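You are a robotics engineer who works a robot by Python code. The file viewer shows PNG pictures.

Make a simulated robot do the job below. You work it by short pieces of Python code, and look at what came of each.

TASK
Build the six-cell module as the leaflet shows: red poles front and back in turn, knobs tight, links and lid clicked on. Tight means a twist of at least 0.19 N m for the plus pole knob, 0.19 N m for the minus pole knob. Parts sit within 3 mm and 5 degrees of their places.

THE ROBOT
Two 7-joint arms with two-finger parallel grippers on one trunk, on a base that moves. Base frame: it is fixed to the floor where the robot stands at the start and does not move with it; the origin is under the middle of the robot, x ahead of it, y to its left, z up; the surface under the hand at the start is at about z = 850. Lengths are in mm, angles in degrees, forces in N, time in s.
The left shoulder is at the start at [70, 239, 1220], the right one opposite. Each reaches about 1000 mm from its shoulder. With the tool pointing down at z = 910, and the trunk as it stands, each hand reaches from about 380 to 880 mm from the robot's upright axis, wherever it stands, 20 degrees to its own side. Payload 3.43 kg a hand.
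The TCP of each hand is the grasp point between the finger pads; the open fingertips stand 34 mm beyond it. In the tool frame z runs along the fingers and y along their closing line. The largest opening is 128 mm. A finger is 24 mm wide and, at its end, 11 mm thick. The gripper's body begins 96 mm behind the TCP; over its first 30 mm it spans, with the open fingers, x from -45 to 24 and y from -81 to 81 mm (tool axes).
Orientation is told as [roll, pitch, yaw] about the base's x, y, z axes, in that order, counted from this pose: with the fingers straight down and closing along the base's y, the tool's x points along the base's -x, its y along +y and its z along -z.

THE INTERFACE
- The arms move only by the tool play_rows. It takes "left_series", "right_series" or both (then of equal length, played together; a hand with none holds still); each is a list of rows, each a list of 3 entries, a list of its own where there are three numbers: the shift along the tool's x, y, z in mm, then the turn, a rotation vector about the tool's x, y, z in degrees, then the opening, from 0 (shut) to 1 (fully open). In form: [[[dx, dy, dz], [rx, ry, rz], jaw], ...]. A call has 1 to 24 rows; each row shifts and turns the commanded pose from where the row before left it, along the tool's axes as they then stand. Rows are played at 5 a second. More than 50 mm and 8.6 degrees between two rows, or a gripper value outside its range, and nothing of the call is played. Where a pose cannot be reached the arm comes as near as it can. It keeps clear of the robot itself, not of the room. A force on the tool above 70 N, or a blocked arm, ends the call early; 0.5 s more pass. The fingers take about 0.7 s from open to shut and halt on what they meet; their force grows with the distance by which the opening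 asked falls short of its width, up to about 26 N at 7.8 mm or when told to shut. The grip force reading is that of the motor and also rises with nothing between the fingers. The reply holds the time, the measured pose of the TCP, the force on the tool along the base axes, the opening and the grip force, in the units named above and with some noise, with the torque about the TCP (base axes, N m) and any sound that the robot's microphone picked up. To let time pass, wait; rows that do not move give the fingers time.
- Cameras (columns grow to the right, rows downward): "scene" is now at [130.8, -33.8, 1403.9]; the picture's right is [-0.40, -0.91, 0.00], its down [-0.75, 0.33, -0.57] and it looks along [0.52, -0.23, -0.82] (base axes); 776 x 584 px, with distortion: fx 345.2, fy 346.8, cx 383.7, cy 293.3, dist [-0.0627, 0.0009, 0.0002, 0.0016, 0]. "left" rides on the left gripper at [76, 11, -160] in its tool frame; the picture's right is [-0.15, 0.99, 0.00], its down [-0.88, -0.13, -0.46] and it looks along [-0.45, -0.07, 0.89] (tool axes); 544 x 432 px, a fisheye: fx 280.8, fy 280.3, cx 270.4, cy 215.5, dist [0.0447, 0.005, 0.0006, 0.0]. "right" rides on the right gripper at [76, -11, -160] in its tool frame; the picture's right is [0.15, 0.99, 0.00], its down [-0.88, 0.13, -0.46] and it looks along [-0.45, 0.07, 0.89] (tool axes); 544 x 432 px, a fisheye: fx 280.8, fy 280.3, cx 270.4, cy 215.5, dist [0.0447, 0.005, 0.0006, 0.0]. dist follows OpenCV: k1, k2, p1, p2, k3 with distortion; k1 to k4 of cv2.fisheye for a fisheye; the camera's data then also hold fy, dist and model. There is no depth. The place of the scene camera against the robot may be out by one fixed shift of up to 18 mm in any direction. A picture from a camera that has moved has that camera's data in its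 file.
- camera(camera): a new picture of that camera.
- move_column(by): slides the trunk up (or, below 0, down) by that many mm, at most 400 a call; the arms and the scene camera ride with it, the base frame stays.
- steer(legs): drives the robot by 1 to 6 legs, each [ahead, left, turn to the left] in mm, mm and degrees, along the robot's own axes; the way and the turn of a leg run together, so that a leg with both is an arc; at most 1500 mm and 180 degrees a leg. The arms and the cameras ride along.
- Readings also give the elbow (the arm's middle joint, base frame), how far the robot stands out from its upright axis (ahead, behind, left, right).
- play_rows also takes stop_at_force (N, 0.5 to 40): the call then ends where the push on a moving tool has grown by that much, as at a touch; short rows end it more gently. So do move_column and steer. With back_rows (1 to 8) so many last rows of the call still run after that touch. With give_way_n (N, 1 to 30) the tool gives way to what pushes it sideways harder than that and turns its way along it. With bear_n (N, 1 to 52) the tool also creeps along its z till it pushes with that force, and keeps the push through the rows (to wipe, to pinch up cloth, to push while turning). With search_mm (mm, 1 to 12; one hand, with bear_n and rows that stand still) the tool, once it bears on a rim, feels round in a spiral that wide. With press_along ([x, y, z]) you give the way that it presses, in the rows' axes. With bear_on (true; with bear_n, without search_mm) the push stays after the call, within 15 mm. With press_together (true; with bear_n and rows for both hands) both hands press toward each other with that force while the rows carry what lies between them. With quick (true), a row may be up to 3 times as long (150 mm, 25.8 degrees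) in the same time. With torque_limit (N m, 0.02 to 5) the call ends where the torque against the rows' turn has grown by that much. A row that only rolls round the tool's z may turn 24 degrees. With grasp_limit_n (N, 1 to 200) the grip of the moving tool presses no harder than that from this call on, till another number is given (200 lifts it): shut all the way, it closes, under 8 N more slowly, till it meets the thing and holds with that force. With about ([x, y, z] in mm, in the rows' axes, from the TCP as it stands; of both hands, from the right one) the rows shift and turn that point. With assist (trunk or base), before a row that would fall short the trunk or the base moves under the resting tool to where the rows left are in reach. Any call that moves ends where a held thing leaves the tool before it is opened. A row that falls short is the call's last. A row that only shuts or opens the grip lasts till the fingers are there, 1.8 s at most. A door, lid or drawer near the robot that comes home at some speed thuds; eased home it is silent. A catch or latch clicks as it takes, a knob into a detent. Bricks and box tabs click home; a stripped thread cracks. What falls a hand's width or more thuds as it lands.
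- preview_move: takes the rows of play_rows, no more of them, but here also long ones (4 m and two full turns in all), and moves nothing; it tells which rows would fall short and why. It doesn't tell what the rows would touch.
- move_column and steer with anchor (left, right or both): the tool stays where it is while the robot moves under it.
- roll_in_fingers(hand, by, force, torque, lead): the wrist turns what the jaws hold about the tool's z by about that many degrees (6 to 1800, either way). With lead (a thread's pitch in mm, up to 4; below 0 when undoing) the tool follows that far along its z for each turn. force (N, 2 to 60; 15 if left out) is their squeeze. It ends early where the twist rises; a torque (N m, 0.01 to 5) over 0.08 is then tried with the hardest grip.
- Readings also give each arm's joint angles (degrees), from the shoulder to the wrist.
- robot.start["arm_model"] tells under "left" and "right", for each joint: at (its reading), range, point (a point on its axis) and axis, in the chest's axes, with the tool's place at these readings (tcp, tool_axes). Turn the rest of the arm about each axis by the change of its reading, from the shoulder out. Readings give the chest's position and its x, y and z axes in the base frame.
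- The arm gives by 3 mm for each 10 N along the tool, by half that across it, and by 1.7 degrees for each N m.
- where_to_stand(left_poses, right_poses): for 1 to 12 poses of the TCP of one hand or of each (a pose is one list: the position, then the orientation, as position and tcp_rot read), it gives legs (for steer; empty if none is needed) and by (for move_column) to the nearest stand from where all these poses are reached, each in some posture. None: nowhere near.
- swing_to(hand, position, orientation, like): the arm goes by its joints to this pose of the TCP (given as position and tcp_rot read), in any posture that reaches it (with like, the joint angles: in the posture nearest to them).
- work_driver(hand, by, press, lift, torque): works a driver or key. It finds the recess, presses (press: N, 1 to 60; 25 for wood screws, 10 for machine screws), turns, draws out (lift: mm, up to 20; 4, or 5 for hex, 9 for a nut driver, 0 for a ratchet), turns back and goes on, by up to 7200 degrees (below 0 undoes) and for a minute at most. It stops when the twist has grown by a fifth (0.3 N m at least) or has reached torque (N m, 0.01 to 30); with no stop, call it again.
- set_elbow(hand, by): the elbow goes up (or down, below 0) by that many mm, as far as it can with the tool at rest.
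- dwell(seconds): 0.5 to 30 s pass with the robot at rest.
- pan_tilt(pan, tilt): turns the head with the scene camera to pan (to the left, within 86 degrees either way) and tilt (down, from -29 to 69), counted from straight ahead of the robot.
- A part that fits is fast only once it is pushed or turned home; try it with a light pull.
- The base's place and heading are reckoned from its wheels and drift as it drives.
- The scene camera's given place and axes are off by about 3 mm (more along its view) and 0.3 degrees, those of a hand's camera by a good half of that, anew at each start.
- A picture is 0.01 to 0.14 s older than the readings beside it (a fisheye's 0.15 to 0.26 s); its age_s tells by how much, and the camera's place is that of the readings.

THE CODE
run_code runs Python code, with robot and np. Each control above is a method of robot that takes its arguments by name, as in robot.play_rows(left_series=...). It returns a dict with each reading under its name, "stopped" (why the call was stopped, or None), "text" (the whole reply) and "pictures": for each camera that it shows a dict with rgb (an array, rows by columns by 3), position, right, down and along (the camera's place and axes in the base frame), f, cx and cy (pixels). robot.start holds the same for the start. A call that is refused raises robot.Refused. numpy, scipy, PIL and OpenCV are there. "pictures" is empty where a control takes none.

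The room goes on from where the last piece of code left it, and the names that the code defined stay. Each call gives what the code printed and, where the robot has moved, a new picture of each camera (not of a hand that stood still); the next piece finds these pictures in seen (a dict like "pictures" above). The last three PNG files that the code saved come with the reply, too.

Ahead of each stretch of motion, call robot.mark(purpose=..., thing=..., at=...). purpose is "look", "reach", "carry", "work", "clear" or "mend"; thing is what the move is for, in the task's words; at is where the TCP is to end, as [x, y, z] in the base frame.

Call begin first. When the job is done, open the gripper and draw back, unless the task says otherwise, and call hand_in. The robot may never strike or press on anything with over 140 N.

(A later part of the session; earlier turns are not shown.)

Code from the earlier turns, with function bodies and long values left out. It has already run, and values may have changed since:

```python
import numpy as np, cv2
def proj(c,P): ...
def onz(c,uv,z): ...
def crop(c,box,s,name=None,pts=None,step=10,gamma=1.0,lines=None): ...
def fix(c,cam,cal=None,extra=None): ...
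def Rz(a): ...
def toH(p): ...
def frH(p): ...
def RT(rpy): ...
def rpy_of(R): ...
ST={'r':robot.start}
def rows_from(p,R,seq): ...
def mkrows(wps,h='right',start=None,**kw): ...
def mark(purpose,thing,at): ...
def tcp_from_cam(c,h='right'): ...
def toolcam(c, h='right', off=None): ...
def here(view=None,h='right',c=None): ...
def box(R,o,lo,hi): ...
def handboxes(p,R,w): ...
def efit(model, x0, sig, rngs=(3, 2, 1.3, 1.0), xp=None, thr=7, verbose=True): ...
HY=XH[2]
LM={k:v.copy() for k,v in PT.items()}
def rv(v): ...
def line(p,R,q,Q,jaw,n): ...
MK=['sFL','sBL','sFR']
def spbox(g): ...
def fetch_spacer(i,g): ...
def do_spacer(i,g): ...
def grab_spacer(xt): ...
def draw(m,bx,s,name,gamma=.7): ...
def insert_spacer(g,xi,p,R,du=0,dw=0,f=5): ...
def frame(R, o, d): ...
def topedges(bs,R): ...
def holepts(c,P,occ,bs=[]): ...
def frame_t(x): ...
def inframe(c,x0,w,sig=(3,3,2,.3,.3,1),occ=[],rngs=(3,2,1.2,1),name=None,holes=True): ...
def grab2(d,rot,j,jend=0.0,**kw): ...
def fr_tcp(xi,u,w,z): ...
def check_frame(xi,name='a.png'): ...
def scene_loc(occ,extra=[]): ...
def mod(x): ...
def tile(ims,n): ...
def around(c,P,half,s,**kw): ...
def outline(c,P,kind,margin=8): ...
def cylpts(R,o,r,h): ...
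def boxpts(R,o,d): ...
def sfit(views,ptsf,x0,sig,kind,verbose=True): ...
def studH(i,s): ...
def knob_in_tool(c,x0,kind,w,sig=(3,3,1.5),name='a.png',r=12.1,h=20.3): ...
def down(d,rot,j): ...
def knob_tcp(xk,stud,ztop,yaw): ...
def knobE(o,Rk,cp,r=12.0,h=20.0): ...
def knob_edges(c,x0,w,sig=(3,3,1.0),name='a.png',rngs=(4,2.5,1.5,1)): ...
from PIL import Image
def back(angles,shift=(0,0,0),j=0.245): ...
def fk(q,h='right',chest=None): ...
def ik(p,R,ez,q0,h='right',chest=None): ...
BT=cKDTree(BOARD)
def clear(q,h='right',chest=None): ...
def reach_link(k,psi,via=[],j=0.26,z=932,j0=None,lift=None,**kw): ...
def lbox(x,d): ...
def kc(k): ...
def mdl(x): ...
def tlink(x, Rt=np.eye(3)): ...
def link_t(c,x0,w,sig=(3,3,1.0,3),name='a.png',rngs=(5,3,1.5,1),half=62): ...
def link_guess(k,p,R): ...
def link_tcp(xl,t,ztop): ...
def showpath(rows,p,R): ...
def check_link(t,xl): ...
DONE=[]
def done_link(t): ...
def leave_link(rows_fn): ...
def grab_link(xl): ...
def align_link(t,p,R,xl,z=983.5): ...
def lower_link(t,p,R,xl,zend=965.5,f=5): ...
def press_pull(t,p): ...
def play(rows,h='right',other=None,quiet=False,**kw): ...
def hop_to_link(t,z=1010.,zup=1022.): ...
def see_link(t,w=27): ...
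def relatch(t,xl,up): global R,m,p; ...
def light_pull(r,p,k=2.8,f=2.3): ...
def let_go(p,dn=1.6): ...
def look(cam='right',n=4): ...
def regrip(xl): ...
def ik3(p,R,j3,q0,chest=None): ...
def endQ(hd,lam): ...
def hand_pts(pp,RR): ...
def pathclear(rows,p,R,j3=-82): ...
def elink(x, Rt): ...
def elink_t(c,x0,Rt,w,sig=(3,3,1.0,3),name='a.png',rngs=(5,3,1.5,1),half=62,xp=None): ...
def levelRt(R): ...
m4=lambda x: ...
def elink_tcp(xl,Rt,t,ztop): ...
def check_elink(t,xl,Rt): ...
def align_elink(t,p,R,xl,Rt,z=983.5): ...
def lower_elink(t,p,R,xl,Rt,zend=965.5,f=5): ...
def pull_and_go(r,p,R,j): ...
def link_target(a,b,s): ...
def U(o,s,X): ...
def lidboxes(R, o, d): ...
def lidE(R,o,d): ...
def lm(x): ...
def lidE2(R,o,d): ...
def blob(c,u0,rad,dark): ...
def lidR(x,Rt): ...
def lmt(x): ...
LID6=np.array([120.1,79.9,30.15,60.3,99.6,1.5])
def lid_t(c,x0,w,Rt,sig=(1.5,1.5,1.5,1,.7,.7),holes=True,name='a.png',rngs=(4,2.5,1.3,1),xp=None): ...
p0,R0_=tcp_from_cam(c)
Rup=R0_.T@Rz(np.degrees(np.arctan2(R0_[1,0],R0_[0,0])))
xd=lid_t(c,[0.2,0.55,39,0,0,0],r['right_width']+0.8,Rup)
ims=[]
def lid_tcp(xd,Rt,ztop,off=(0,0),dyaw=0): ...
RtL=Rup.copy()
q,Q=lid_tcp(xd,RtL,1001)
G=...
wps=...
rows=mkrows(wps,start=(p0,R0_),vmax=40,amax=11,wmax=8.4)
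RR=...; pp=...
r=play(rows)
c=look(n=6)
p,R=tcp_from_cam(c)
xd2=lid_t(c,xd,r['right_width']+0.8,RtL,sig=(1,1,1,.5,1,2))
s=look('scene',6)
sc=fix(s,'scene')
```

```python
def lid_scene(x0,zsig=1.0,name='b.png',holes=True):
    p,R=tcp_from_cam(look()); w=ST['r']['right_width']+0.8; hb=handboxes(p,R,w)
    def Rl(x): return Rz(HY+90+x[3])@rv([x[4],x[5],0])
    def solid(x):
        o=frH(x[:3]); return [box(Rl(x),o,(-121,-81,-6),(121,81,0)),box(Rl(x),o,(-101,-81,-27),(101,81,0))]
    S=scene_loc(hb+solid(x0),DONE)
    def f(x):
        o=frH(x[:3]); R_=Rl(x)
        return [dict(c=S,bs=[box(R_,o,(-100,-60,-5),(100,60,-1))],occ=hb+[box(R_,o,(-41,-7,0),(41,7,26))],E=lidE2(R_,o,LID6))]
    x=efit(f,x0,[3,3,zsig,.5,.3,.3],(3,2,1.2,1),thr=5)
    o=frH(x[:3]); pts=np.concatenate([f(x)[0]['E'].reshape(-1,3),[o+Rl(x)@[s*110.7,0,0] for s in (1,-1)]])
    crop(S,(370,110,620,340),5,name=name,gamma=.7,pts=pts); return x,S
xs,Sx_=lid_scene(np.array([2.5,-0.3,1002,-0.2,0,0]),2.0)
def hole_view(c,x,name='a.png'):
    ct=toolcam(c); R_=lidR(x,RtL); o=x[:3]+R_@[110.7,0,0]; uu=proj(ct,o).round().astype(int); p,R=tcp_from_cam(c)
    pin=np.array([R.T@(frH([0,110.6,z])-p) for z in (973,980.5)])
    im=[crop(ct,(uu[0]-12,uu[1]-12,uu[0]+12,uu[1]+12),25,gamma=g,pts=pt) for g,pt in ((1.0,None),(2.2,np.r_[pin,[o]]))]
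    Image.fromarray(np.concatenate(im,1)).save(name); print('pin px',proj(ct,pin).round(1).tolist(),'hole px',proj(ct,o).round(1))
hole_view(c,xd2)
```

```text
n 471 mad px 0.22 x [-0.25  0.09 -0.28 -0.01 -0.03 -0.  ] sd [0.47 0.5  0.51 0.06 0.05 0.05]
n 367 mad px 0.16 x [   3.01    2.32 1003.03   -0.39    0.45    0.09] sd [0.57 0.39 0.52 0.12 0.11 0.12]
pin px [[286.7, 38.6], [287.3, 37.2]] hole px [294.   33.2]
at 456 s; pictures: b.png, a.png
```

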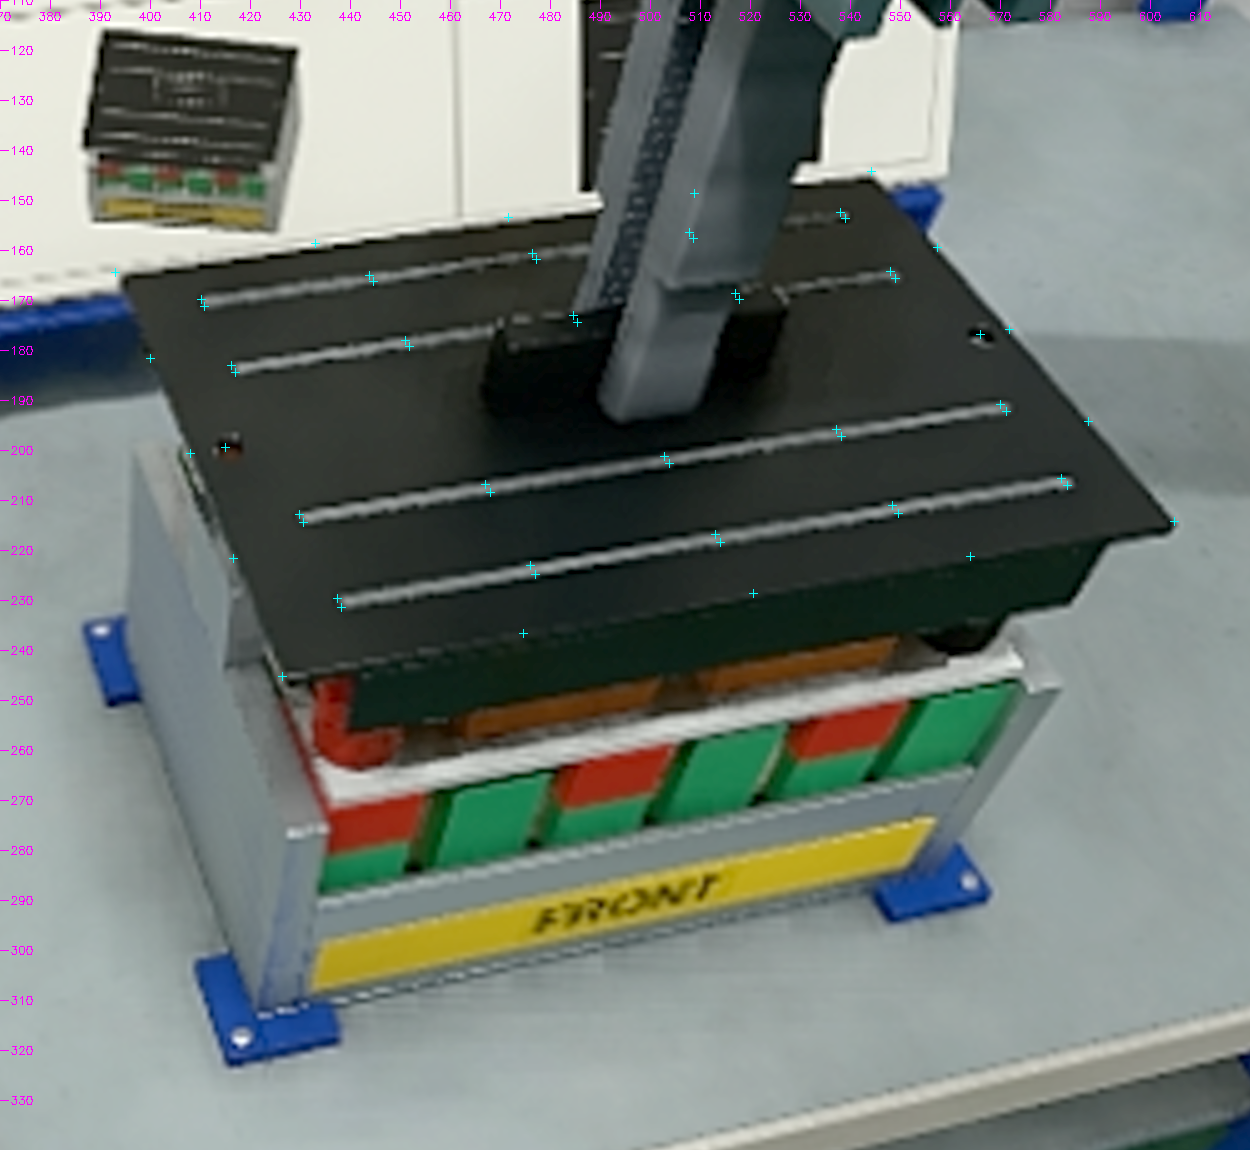

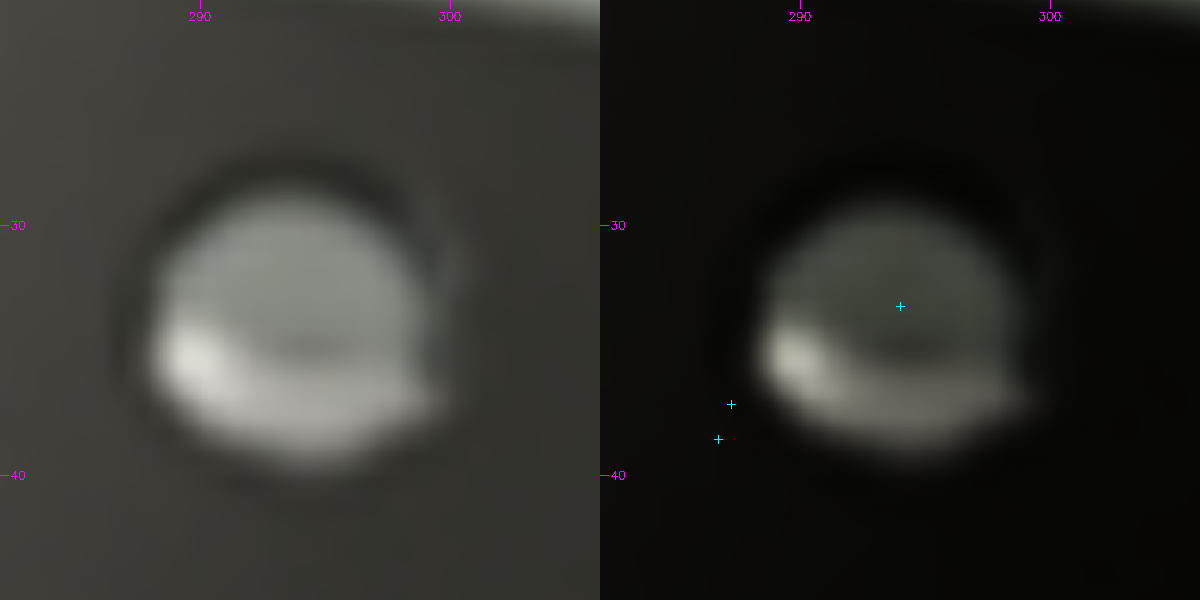

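```python
def lid_move(du,dw,dz,dyaw=0,droll=0,dpitch=0,n=2,**kw):
    p,R=here(); d=Rz(HY)@np.array([du,dw,dz]); Rd=Rz(HY+90); dR=Rd@rv([droll,dpitch,dyaw])@Rd.T
    o=p+R@xd[:3]; Q=dR@R; q=o+d-Q@xd[:3]
    return play(rows_from(p,R,line(p,R,q,Q,0.0,n)),**kw)
r=lid_move(-2.9,-2.4,-13.5,dyaw=0.28,droll=-0.35,n=3)
c=look(n=6); p,R=tcp_from_cam(c); print(toH(p),rpy_of(R))
xd2=lid_t(c,xd,12.3,RtL,sig=(1,1,1,.5,1,2),name='c.png'); print('lid top in H',toH(p+R@xd2[:3]), rpy_of(R@lidR(xd2,RtL)@np.diag([-1.,1,-1])))
xs,Sx_=lid_scene(np.array([0,0,989.5,0,0,0]),1.5)
hole_view(c,xd2)
```

```text
t 457.2 pos [417.5, -324.1, 1028.9] rot [-0.2, 0.1, -100.6] F [-0.2, 0.5, -2.7] M [0.02, -0.05, 0.01] w 11.5 g 26.0 stop None
    right joints allow a turn about the tool's z of: [190.0, -160.0]
[  -0.38935005   -1.00773439 1027.15689468] [  -0.2465428     0.07341799 -100.55221972]
n 612 mad px 0.15 x [-0.39  0.65 37.77  0.06  0.22 -0.19] sd [0.07 0.05 0.1  0.03 0.12 0.1 ]
lid top in H [  0.09889919  -1.34951983 989.37996178] [ 0.51526544 -0.18439216 79.5035245 ]
n 386 mad px 0.22 x [-0.15  0.09 -0.12 -0.02 -0.03 -0.03] sd [0.48 0.5  0.52 0.06 0.05 0.05]
n 357 mad px 0.15 x [ -0.26   0.72 990.44  -0.27   0.41  -0.03] sd [0.55 0.4  0.53 0.13 0.12 0.13]
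pin px [[291.9, 35.2], [292.7, 33.5]] hole px [294.   33.2]
at 457 s; pictures: scene, right, c.png, b.png, a.png
```

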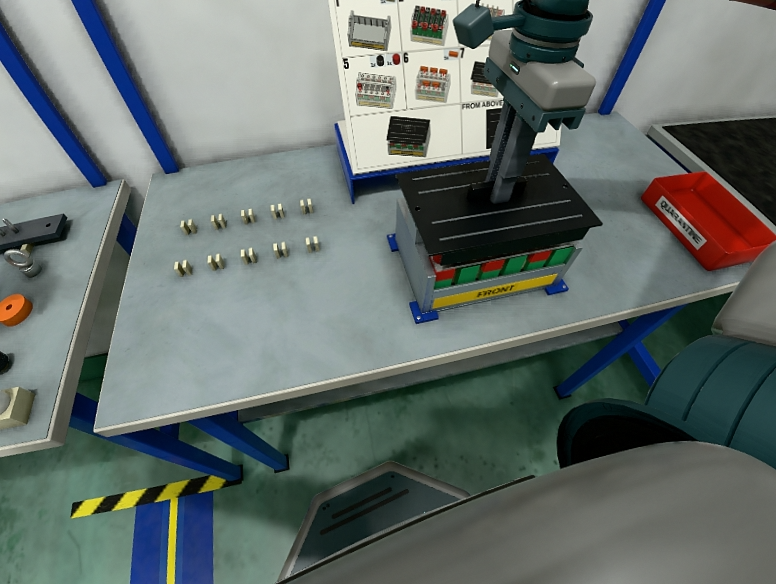

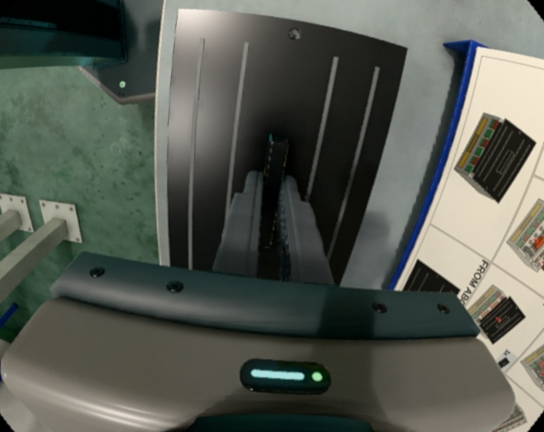

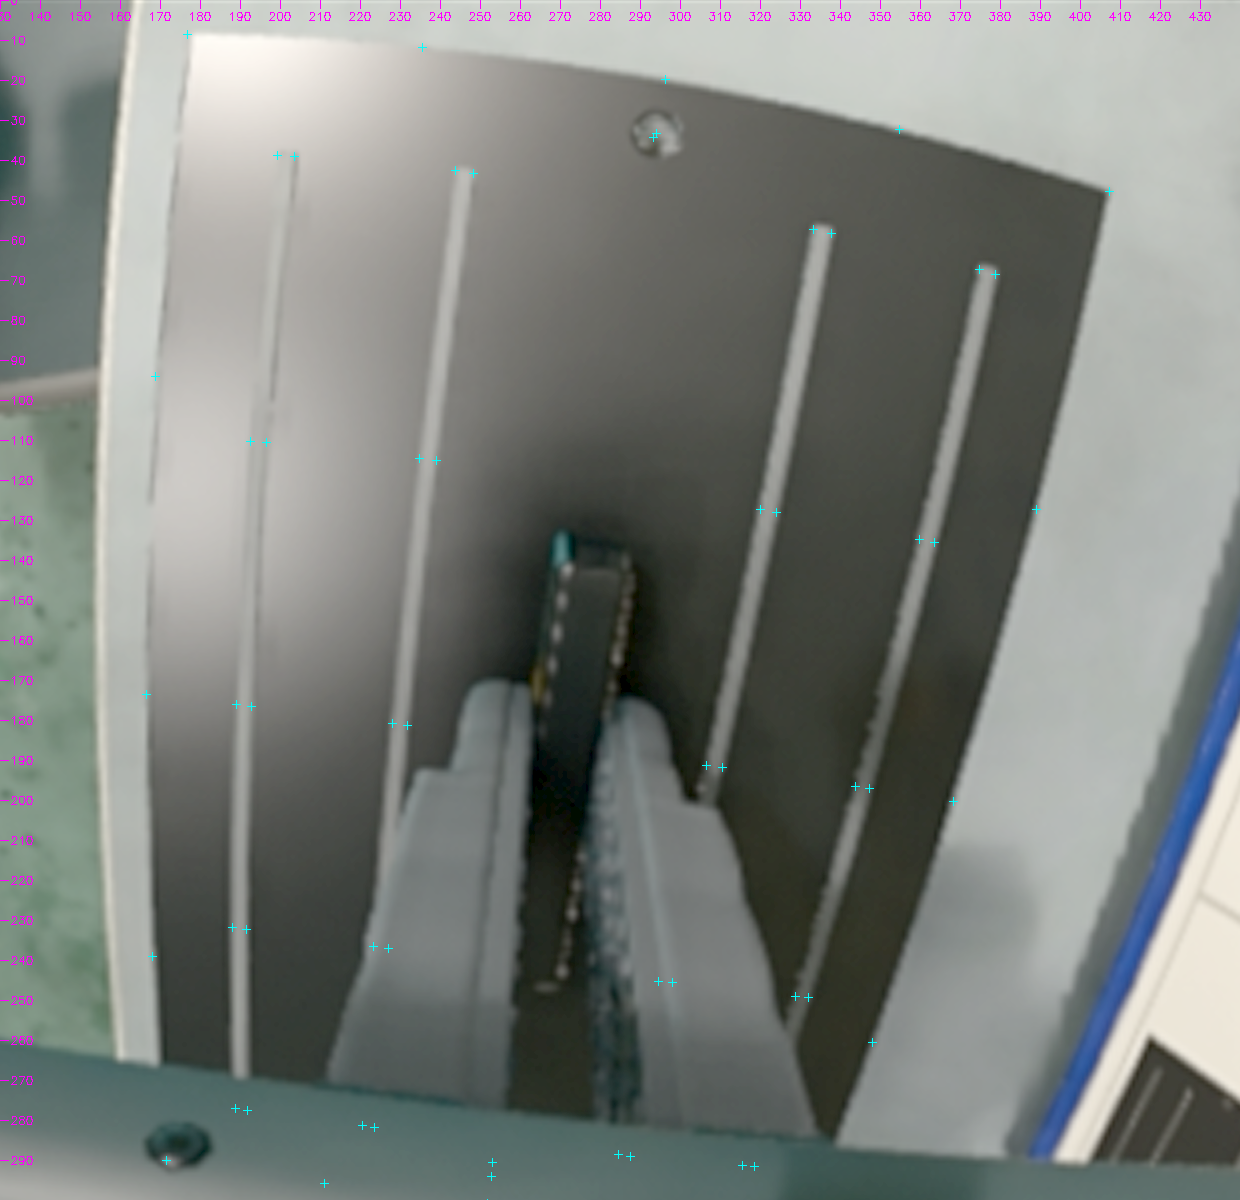

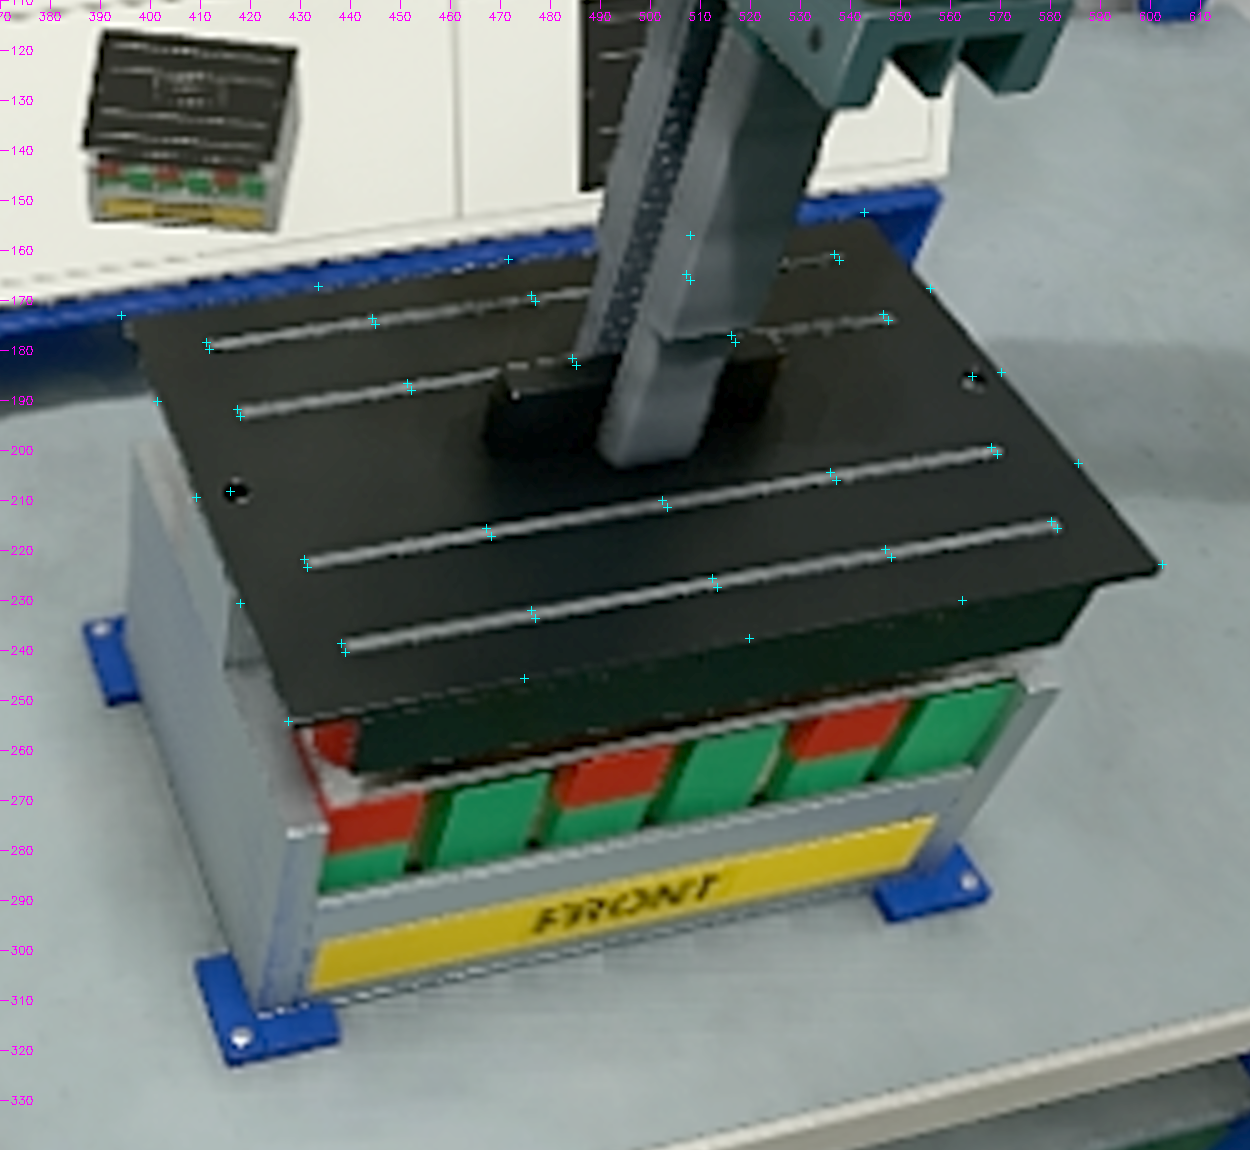

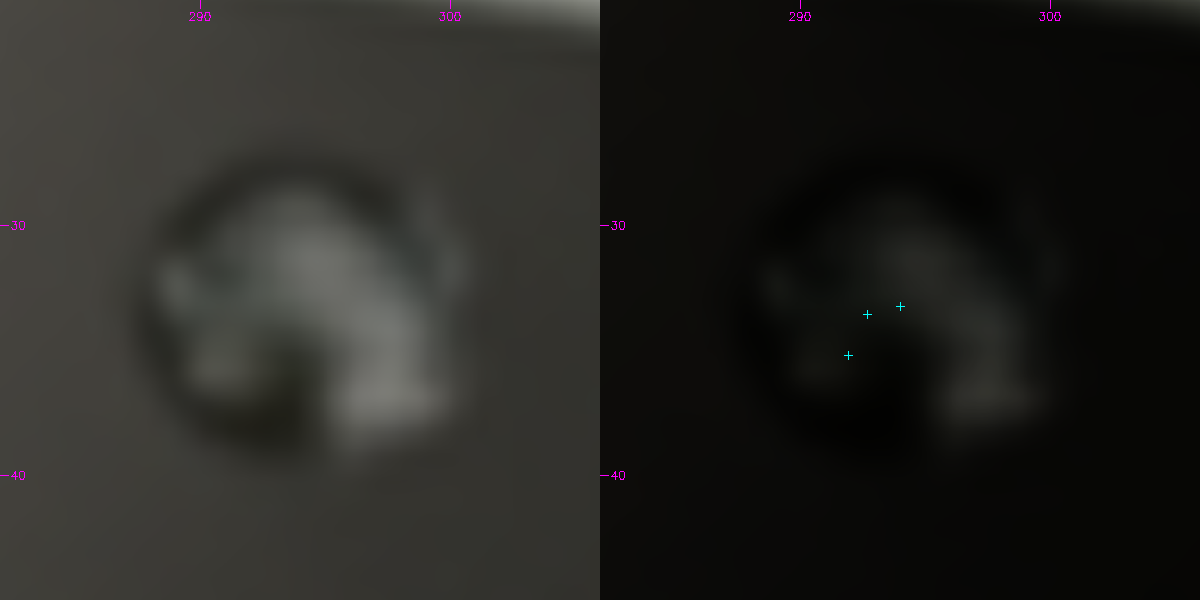

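```python
p,R=here(); d=Rz(HY)@np.array([-0.8,-0.4,-2.5]); dR=Rz(0.2); o=p+R@xd[:3]; Q=dR@R; q=o+d-Q@xd[:3]
seq=line(p,R,q,Q,0.0,1)+line(q,Q,q-[0,0,15],Q,0.0,6)
r=play(rows_from(p,R,seq),stop_at_force=6)
c=look(n=6); p,R=tcp_from_cam(c); print(toH(p),rpy_of(R))
xd2=lid_t(c,xd,12.3,RtL,sig=(1,1,1,.5,1,2),name='c.png'); print('lid top in H',toH(p+R@xd2[:3]), rpy_of(R@lidR(xd2,RtL)@np.diag([-1.,1,-1])))
xs,Sx_=lid_scene(np.r_[0,0,toH(p+R@xd2[:3])[2],0,0,0],1.5)
hole_view(c,xd2)
```

```text
t 459.0 pos [417.2, -323.7, 1018.5] rot [0.1, 0.0, -100.2] F [0.9, 0.5, -0.7] M [0.11, 0.02, -0.05] w 11.5 g 26.2 stop stopped in row 7 (right hand): the force on the tool changed by as much as was asked; the commanded pose now lies on the row's line, as far along as the tool got
    right joints allow a turn about the tool's z of: [190.0, -160.0] | stopped in row 7 (right hand): the force on the tool changed by as much as was asked; the commanded pose now lies on the row's line, as far along as the tool got
[  -1.17788793   -0.08239455 1016.85047756] [   0.1107706     0.05364544 -100.31323261]
n 608 mad px 0.15 x [-0.39  0.64 37.79 -0.03  0.33 -0.25] sd [0.06 0.05 0.1  0.03 0.12 0.1 ]
lid top in H [ -0.46781595  -0.43572193 979.06204693] [ 0.27125686 -0.21876772 79.65601898]
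n 293 mad px 0.22 x [-0.1   0.08 -0.31 -0.02 -0.03 -0.01] sd [0.5  0.52 0.56 0.06 0.06 0.05]
n 345 mad px 0.13 x [ -0.49   0.93 980.27   0.12   0.16  -0.  ] sd [0.54 0.38 0.54 0.13 0.12 0.13]
pin px [[294.2, 34.4], [295.2, 32.7]] hole px [294.2  33.3]
at 459 s; pictures: scene, right, c.png, b.png, a.png
```

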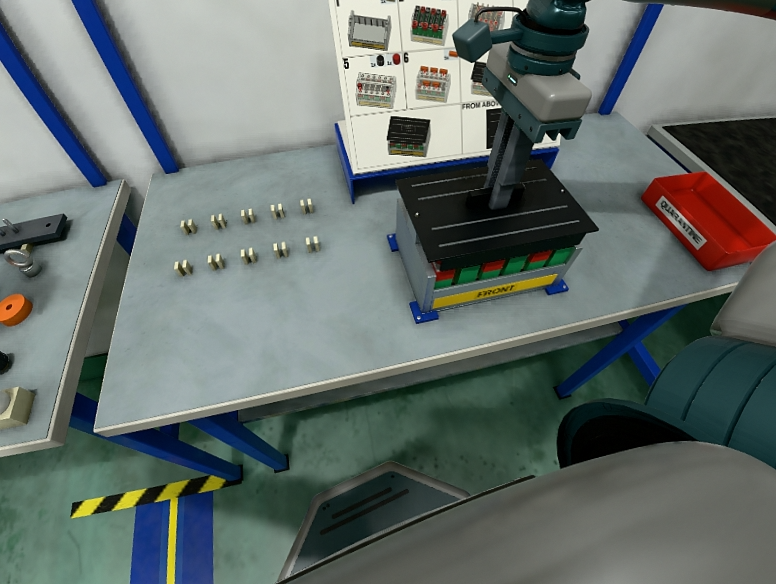

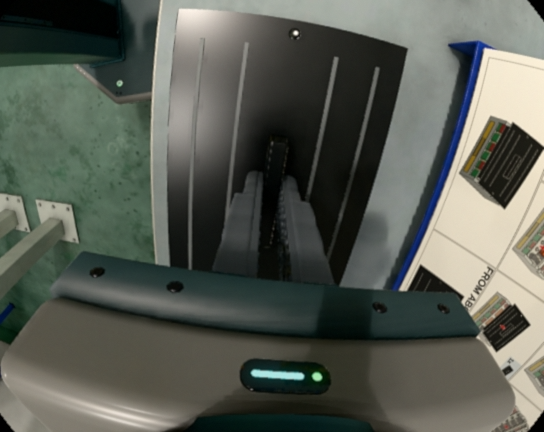

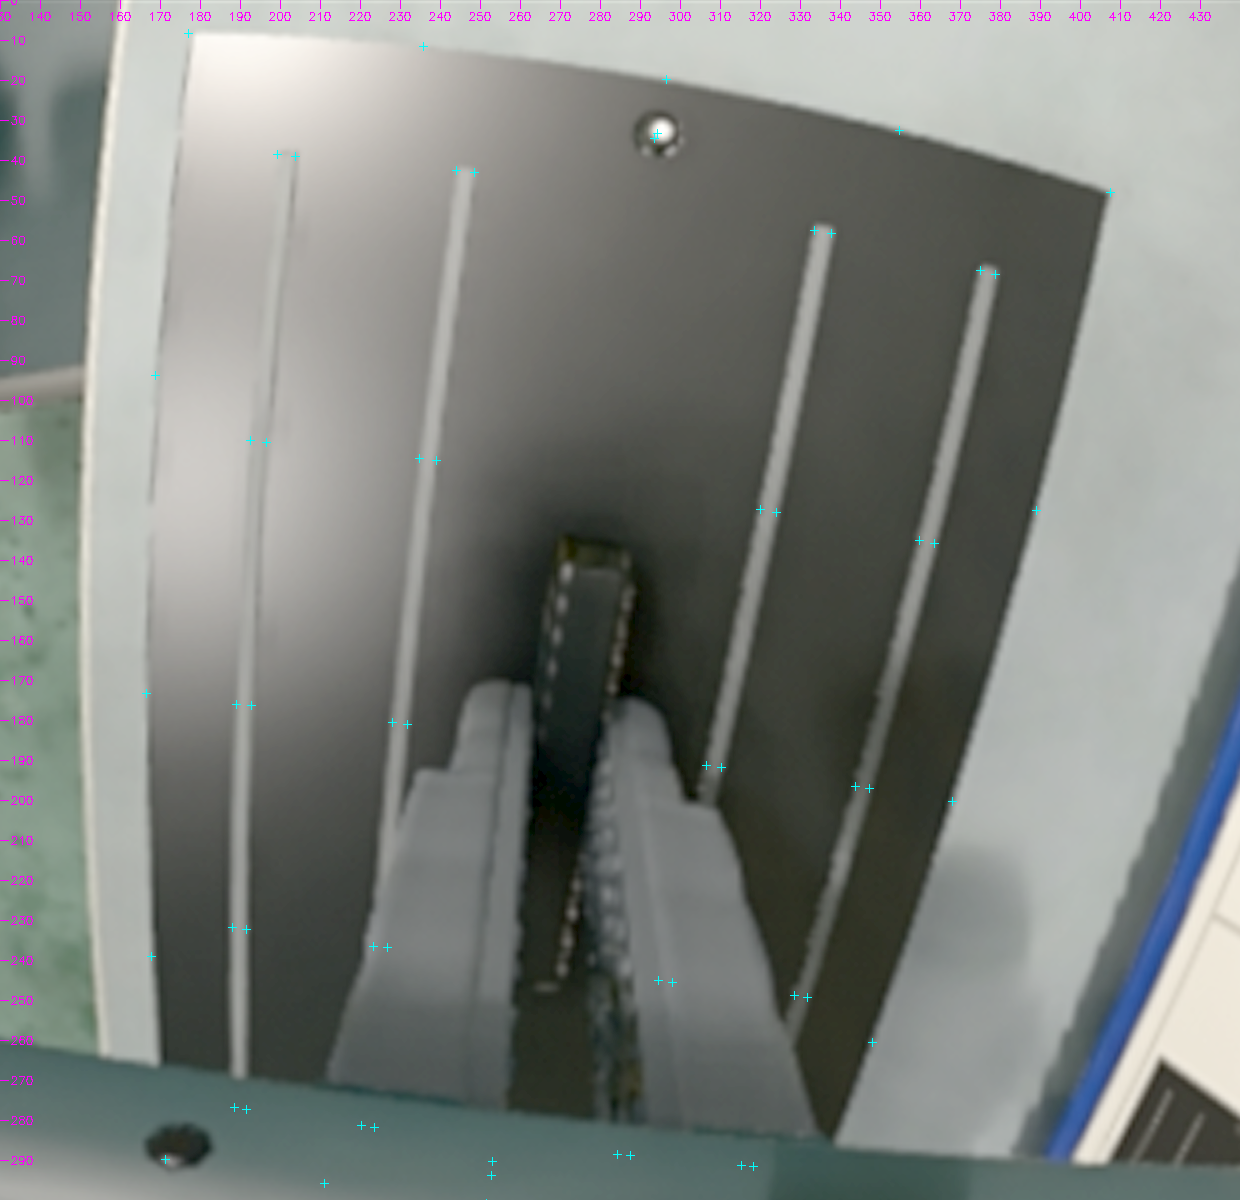

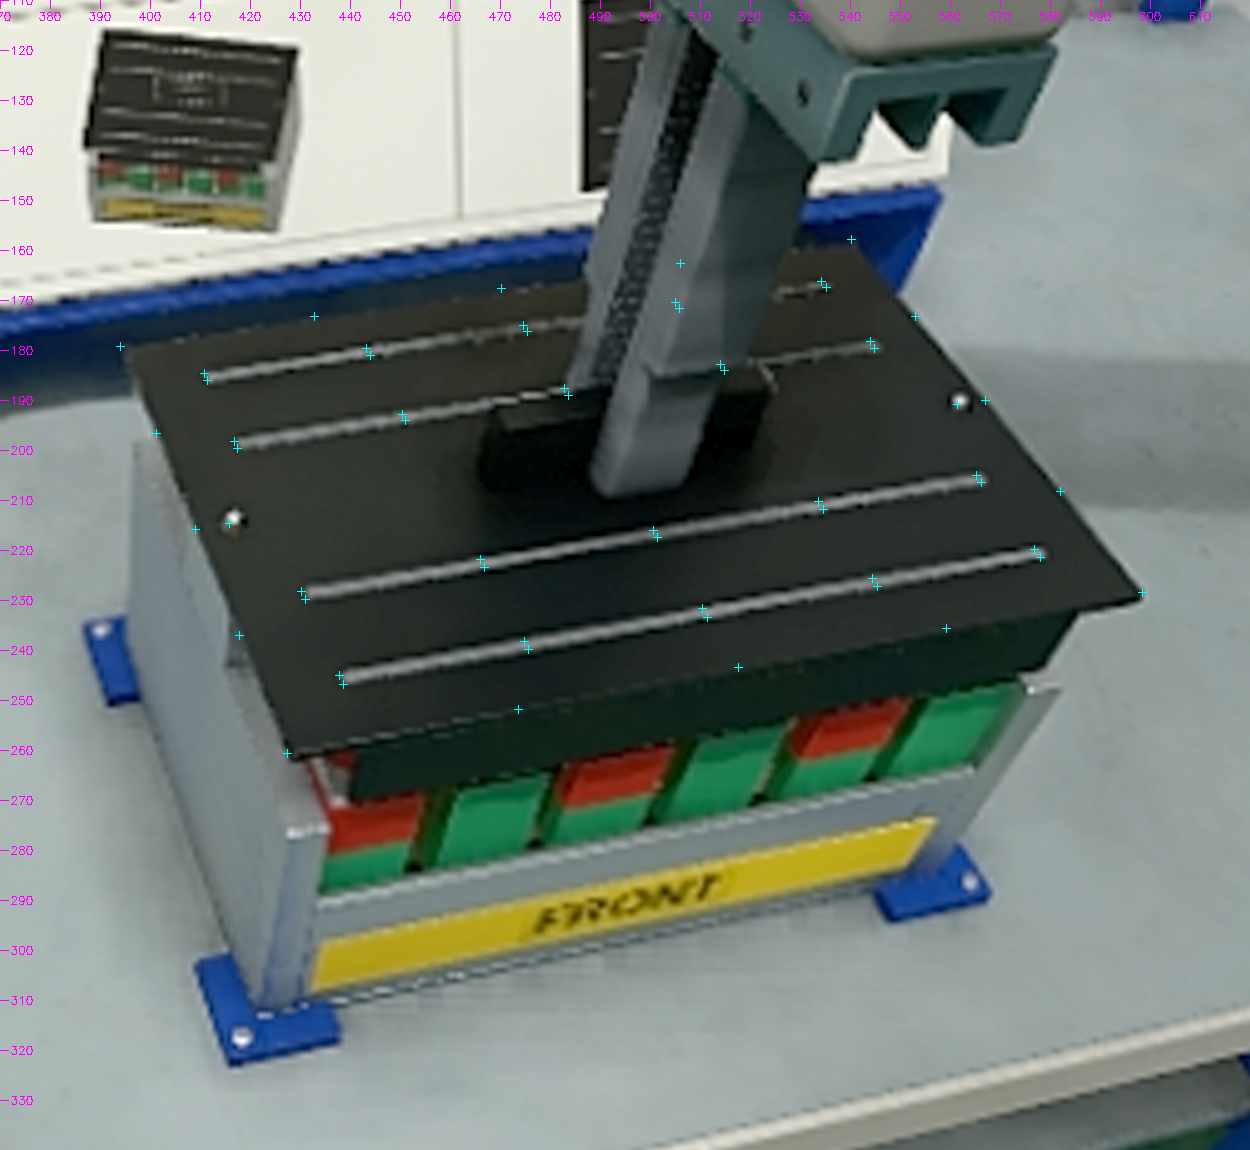

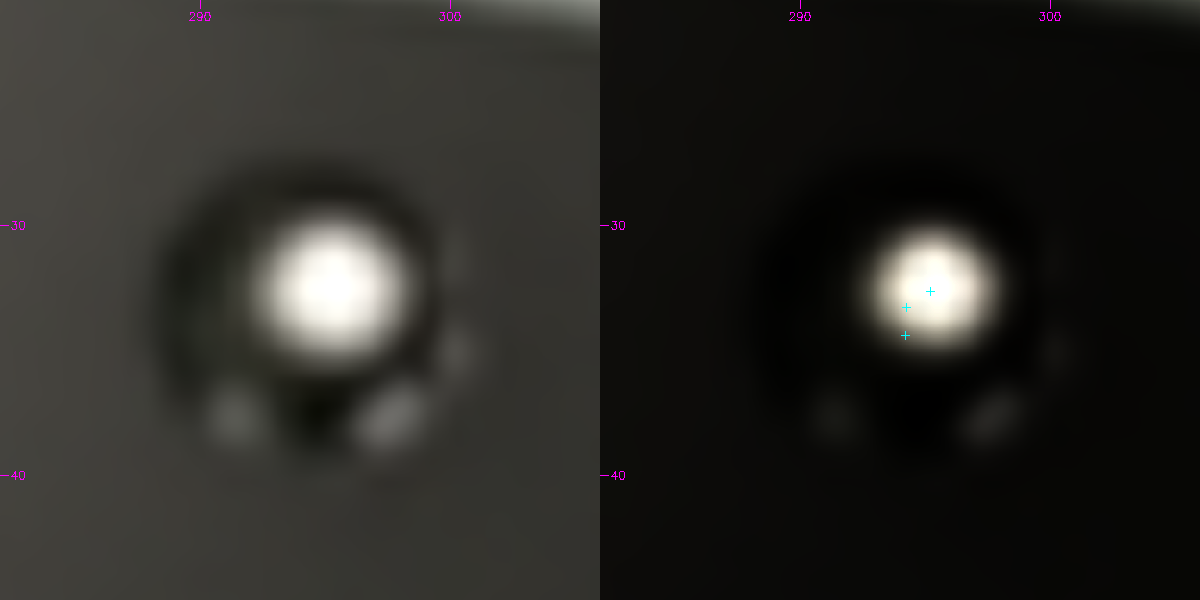

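```python
mark('work','lid',[p[0],p[1],1014])
dz=R.T@np.array([0,0,-1.])
r=play([[(dz*2.0).tolist(),[0,0,0],0.0]]*3+[[[0,0,0],[0,0,0],0.0]]*2); print(r.get('right_mean force'))
c=look(n=6); p,R=tcp_from_cam(c); print(toH(p),rpy_of(R))
xd2=lid_t(c,xd,12.3,RtL,sig=(1,1,1.5,.5,1,2),name='c.png'); print('lid top in H',toH(p+R@xd2[:3]), rpy_of(R@lidR(xd2,RtL)@np.diag([-1.,1,-1])))
xs,Sx_=lid_scene(np.r_[0,0,toH(p+R@xd2[:3])[2],0,0,0],1.5)
hole_view(c,xd2)
```

```text
t 460.1 pos [417.0, -323.7, 1018.4] rot [0.2, 0.1, -100.2] F [2.3, 1.3, 11.6] M [0.04, 0.08, -0.02] w 11.5 g 26.1 stop None
    right joints allow a turn about the tool's z of: [190.0, -160.0]
[3.37, 1.31, 11.37]
[  -1.36060438   -0.09861565 1016.74064181] [   0.1700894     0.06998932 -100.35343722]
n 609 mad px 0.15 x [-0.39  0.63 37.78 -0.02  0.37 -0.24] sd [0.07 0.05 0.11 0.03 0.12 0.1 ]
lid top in H [ -0.61762585  -0.44141873 978.95812577] [ 0.24750878 -0.22642254 79.62303769]
n 296 mad px 0.21 x [-0.15  0.09 -0.36 -0.02 -0.03 -0.  ] sd [0.5  0.52 0.56 0.06 0.05 0.05]
n 345 mad px 0.13 x [ -0.61   0.95 980.23   0.1    0.15  -0.03] sd [0.55 0.38 0.54 0.13 0.12 0.14]
pin px [[294.3, 34.4], [295.3, 32.6]] hole px [294.2  33.3]
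at 460 s; pictures: scene, c.png, b.png, a.png
```

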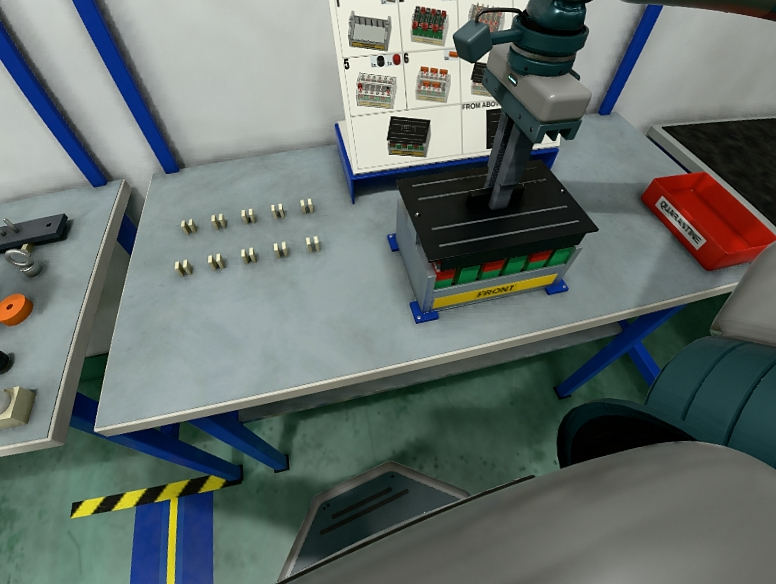

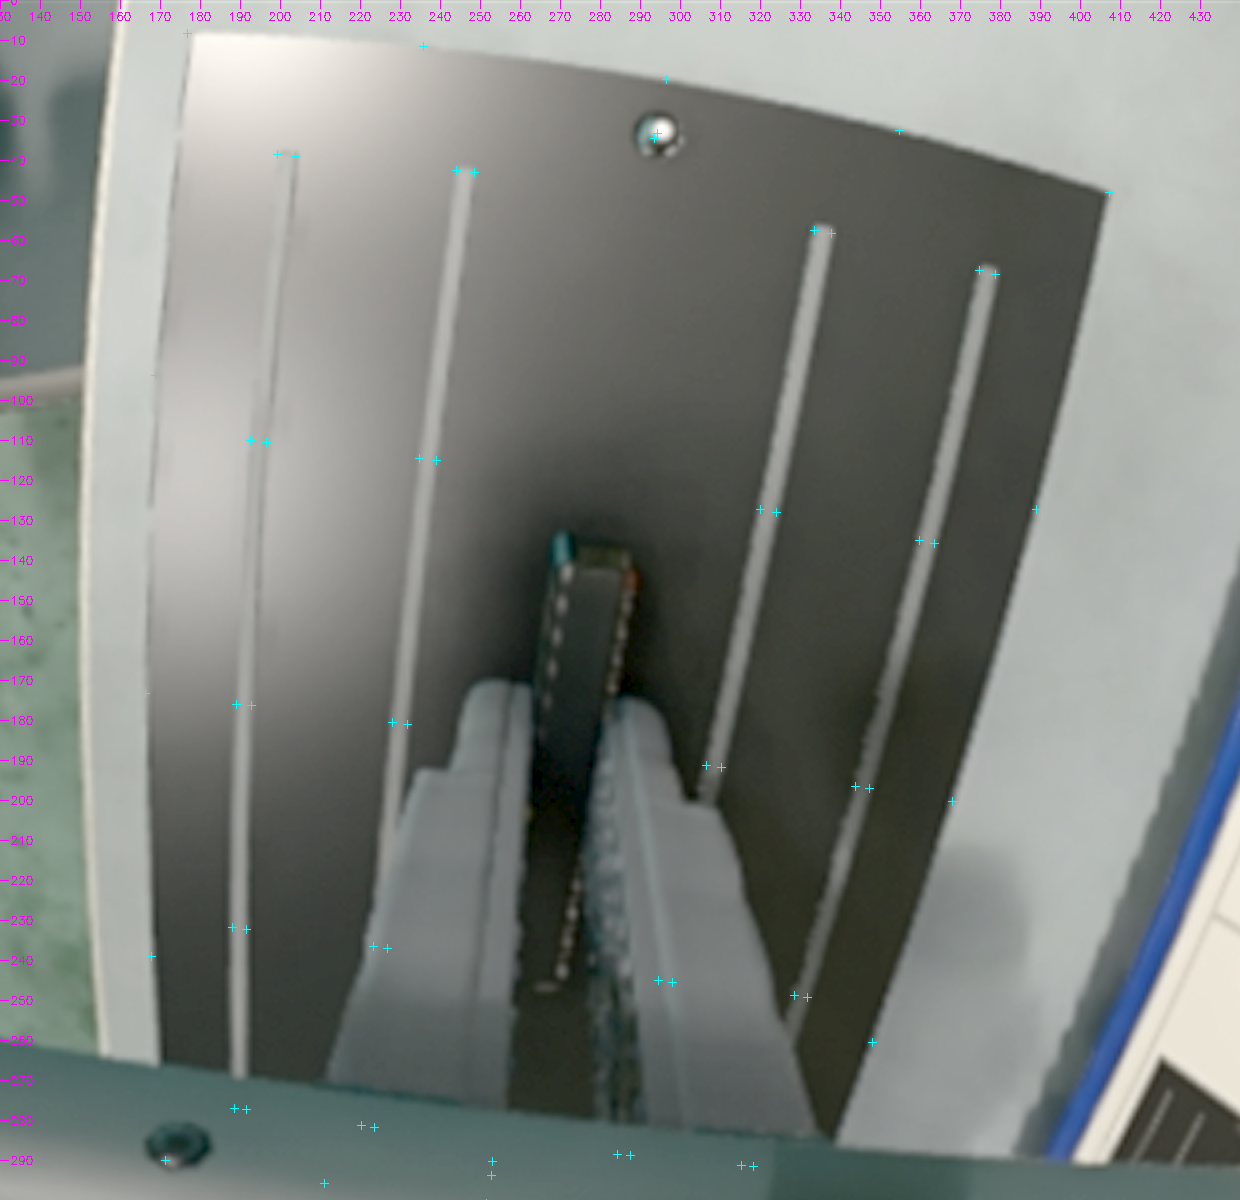

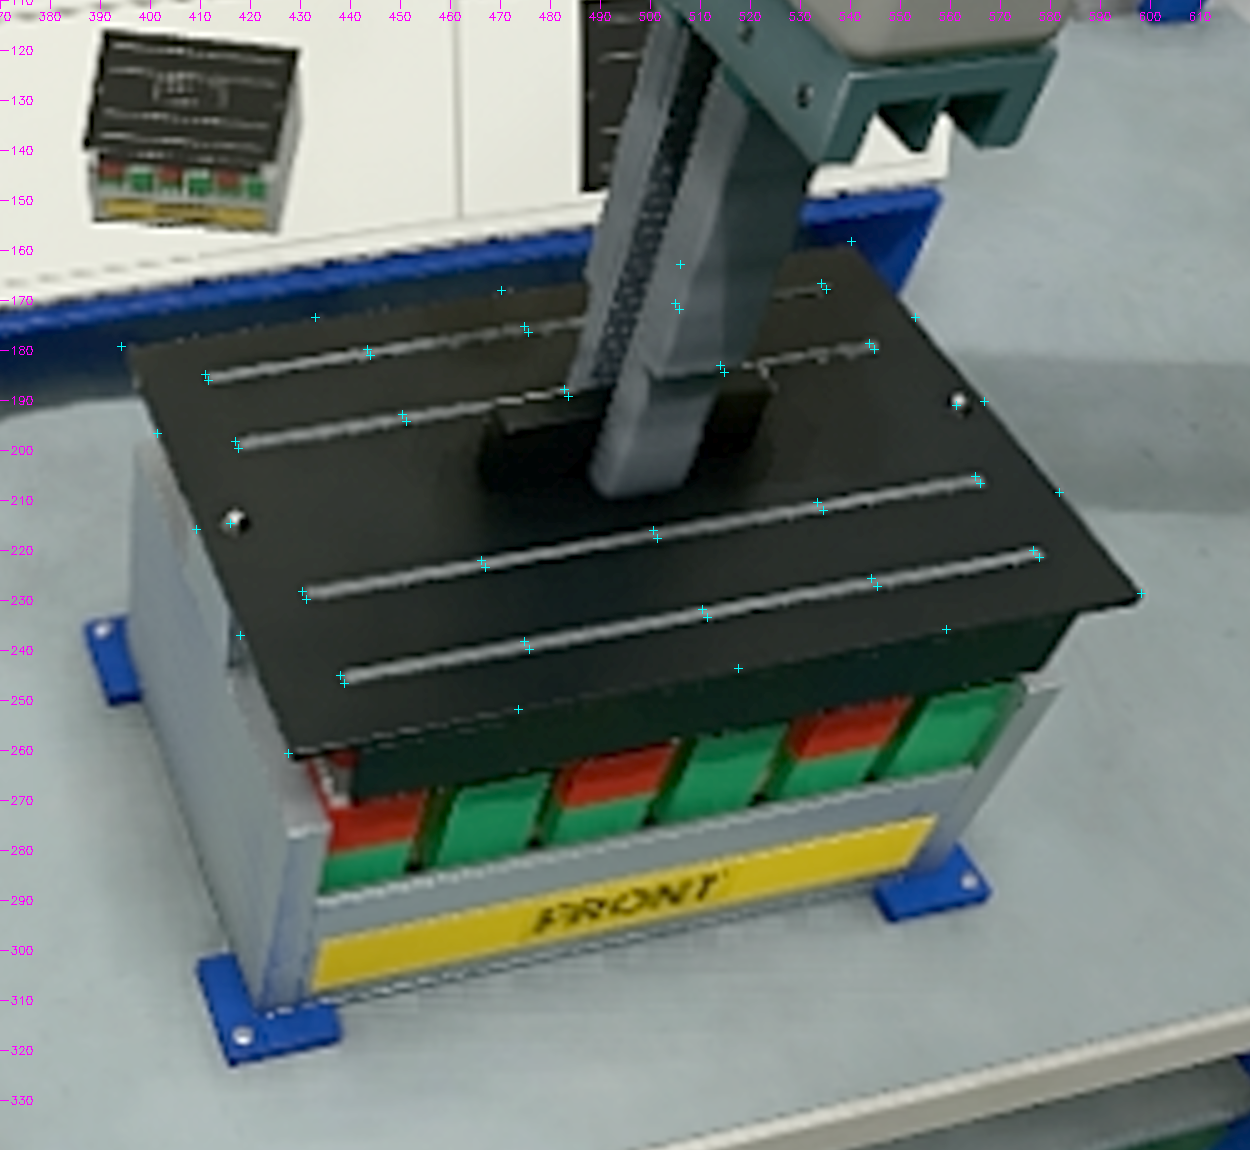

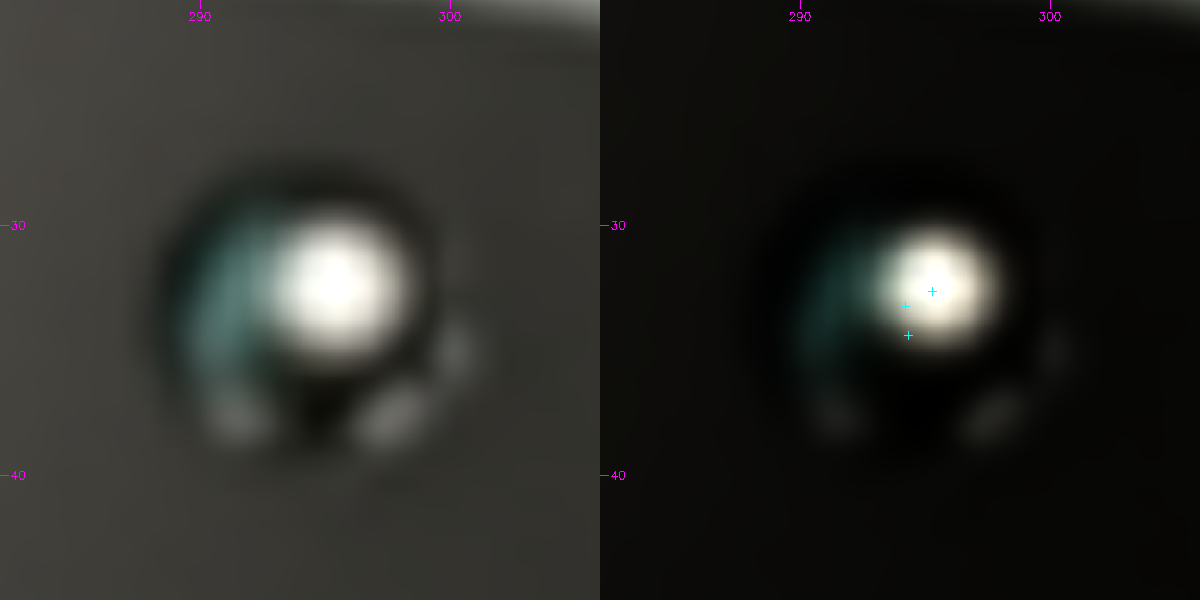

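```python
sh=R.T@(Rz(HY)@np.array([0.7,0.2,0]))
r=play([[(sh+dz*1.5).tolist(),[0,0,0],0.0]]+[[(dz*1.5).tolist(),[0,0,0],0.0]]*3+[[[0,0,0],[0,0,0],0.0]]*2); print(r.get('right_mean force'))
c=look(n=6); p,R=tcp_from_cam(c); print(toH(p),rpy_of(R))
xd2=lid_t(c,xd,12.3,RtL,sig=(1,1,1.5,.5,1,2),name='c.png'); print('lid top in H',toH(p+R@xd2[:3]), rpy_of(R@lidR(xd2,RtL)@np.diag([-1.,1,-1])))
xs,Sx_=lid_scene(np.r_[0,0,toH(p+R@xd2[:3])[2],0,0,0],1.5)
hole_view(c,xd2)
```

```text
t 461.4 pos [417.2, -322.8, 1016.4] rot [0.4, 0.0, -100.3] F [2.6, -2.7, 26.9] M [0.0, 0.13, 0.0] w 11.6 g 26.0 stop None
    right joints allow a turn about the tool's z of: [190.0, -160.0] | heard: snap
[3.18, -1.52, 26.14]
[  -0.9994776    -0.58329639 1016.40658856] [   0.28158711    0.11286876 -100.24836112]
n 614 mad px 0.16 x [-0.38  0.59 37.76 -0.01  0.55 -0.22] sd [0.07 0.05 0.11 0.03 0.12 0.1 ]
lid top in H [ -0.22716722  -0.89208875 978.65025555] [ 0.31799745 -0.25061349 79.74433224]
n 299 mad px 0.18 x [-0.28  0.03 -0.4  -0.03 -0.03 -0.02] sd [0.49 0.52 0.56 0.06 0.05 0.06]
n 345 mad px 0.14 x [ -0.13   1.26 979.23   0.07   0.12  -0.01] sd [0.55 0.38 0.54 0.13 0.12 0.13]
pin px [[294.1, 33.6], [295.1, 31.9]] hole px [294.1  33.2]
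at 461 s; pictures: scene, c.png, b.png, a.png
```

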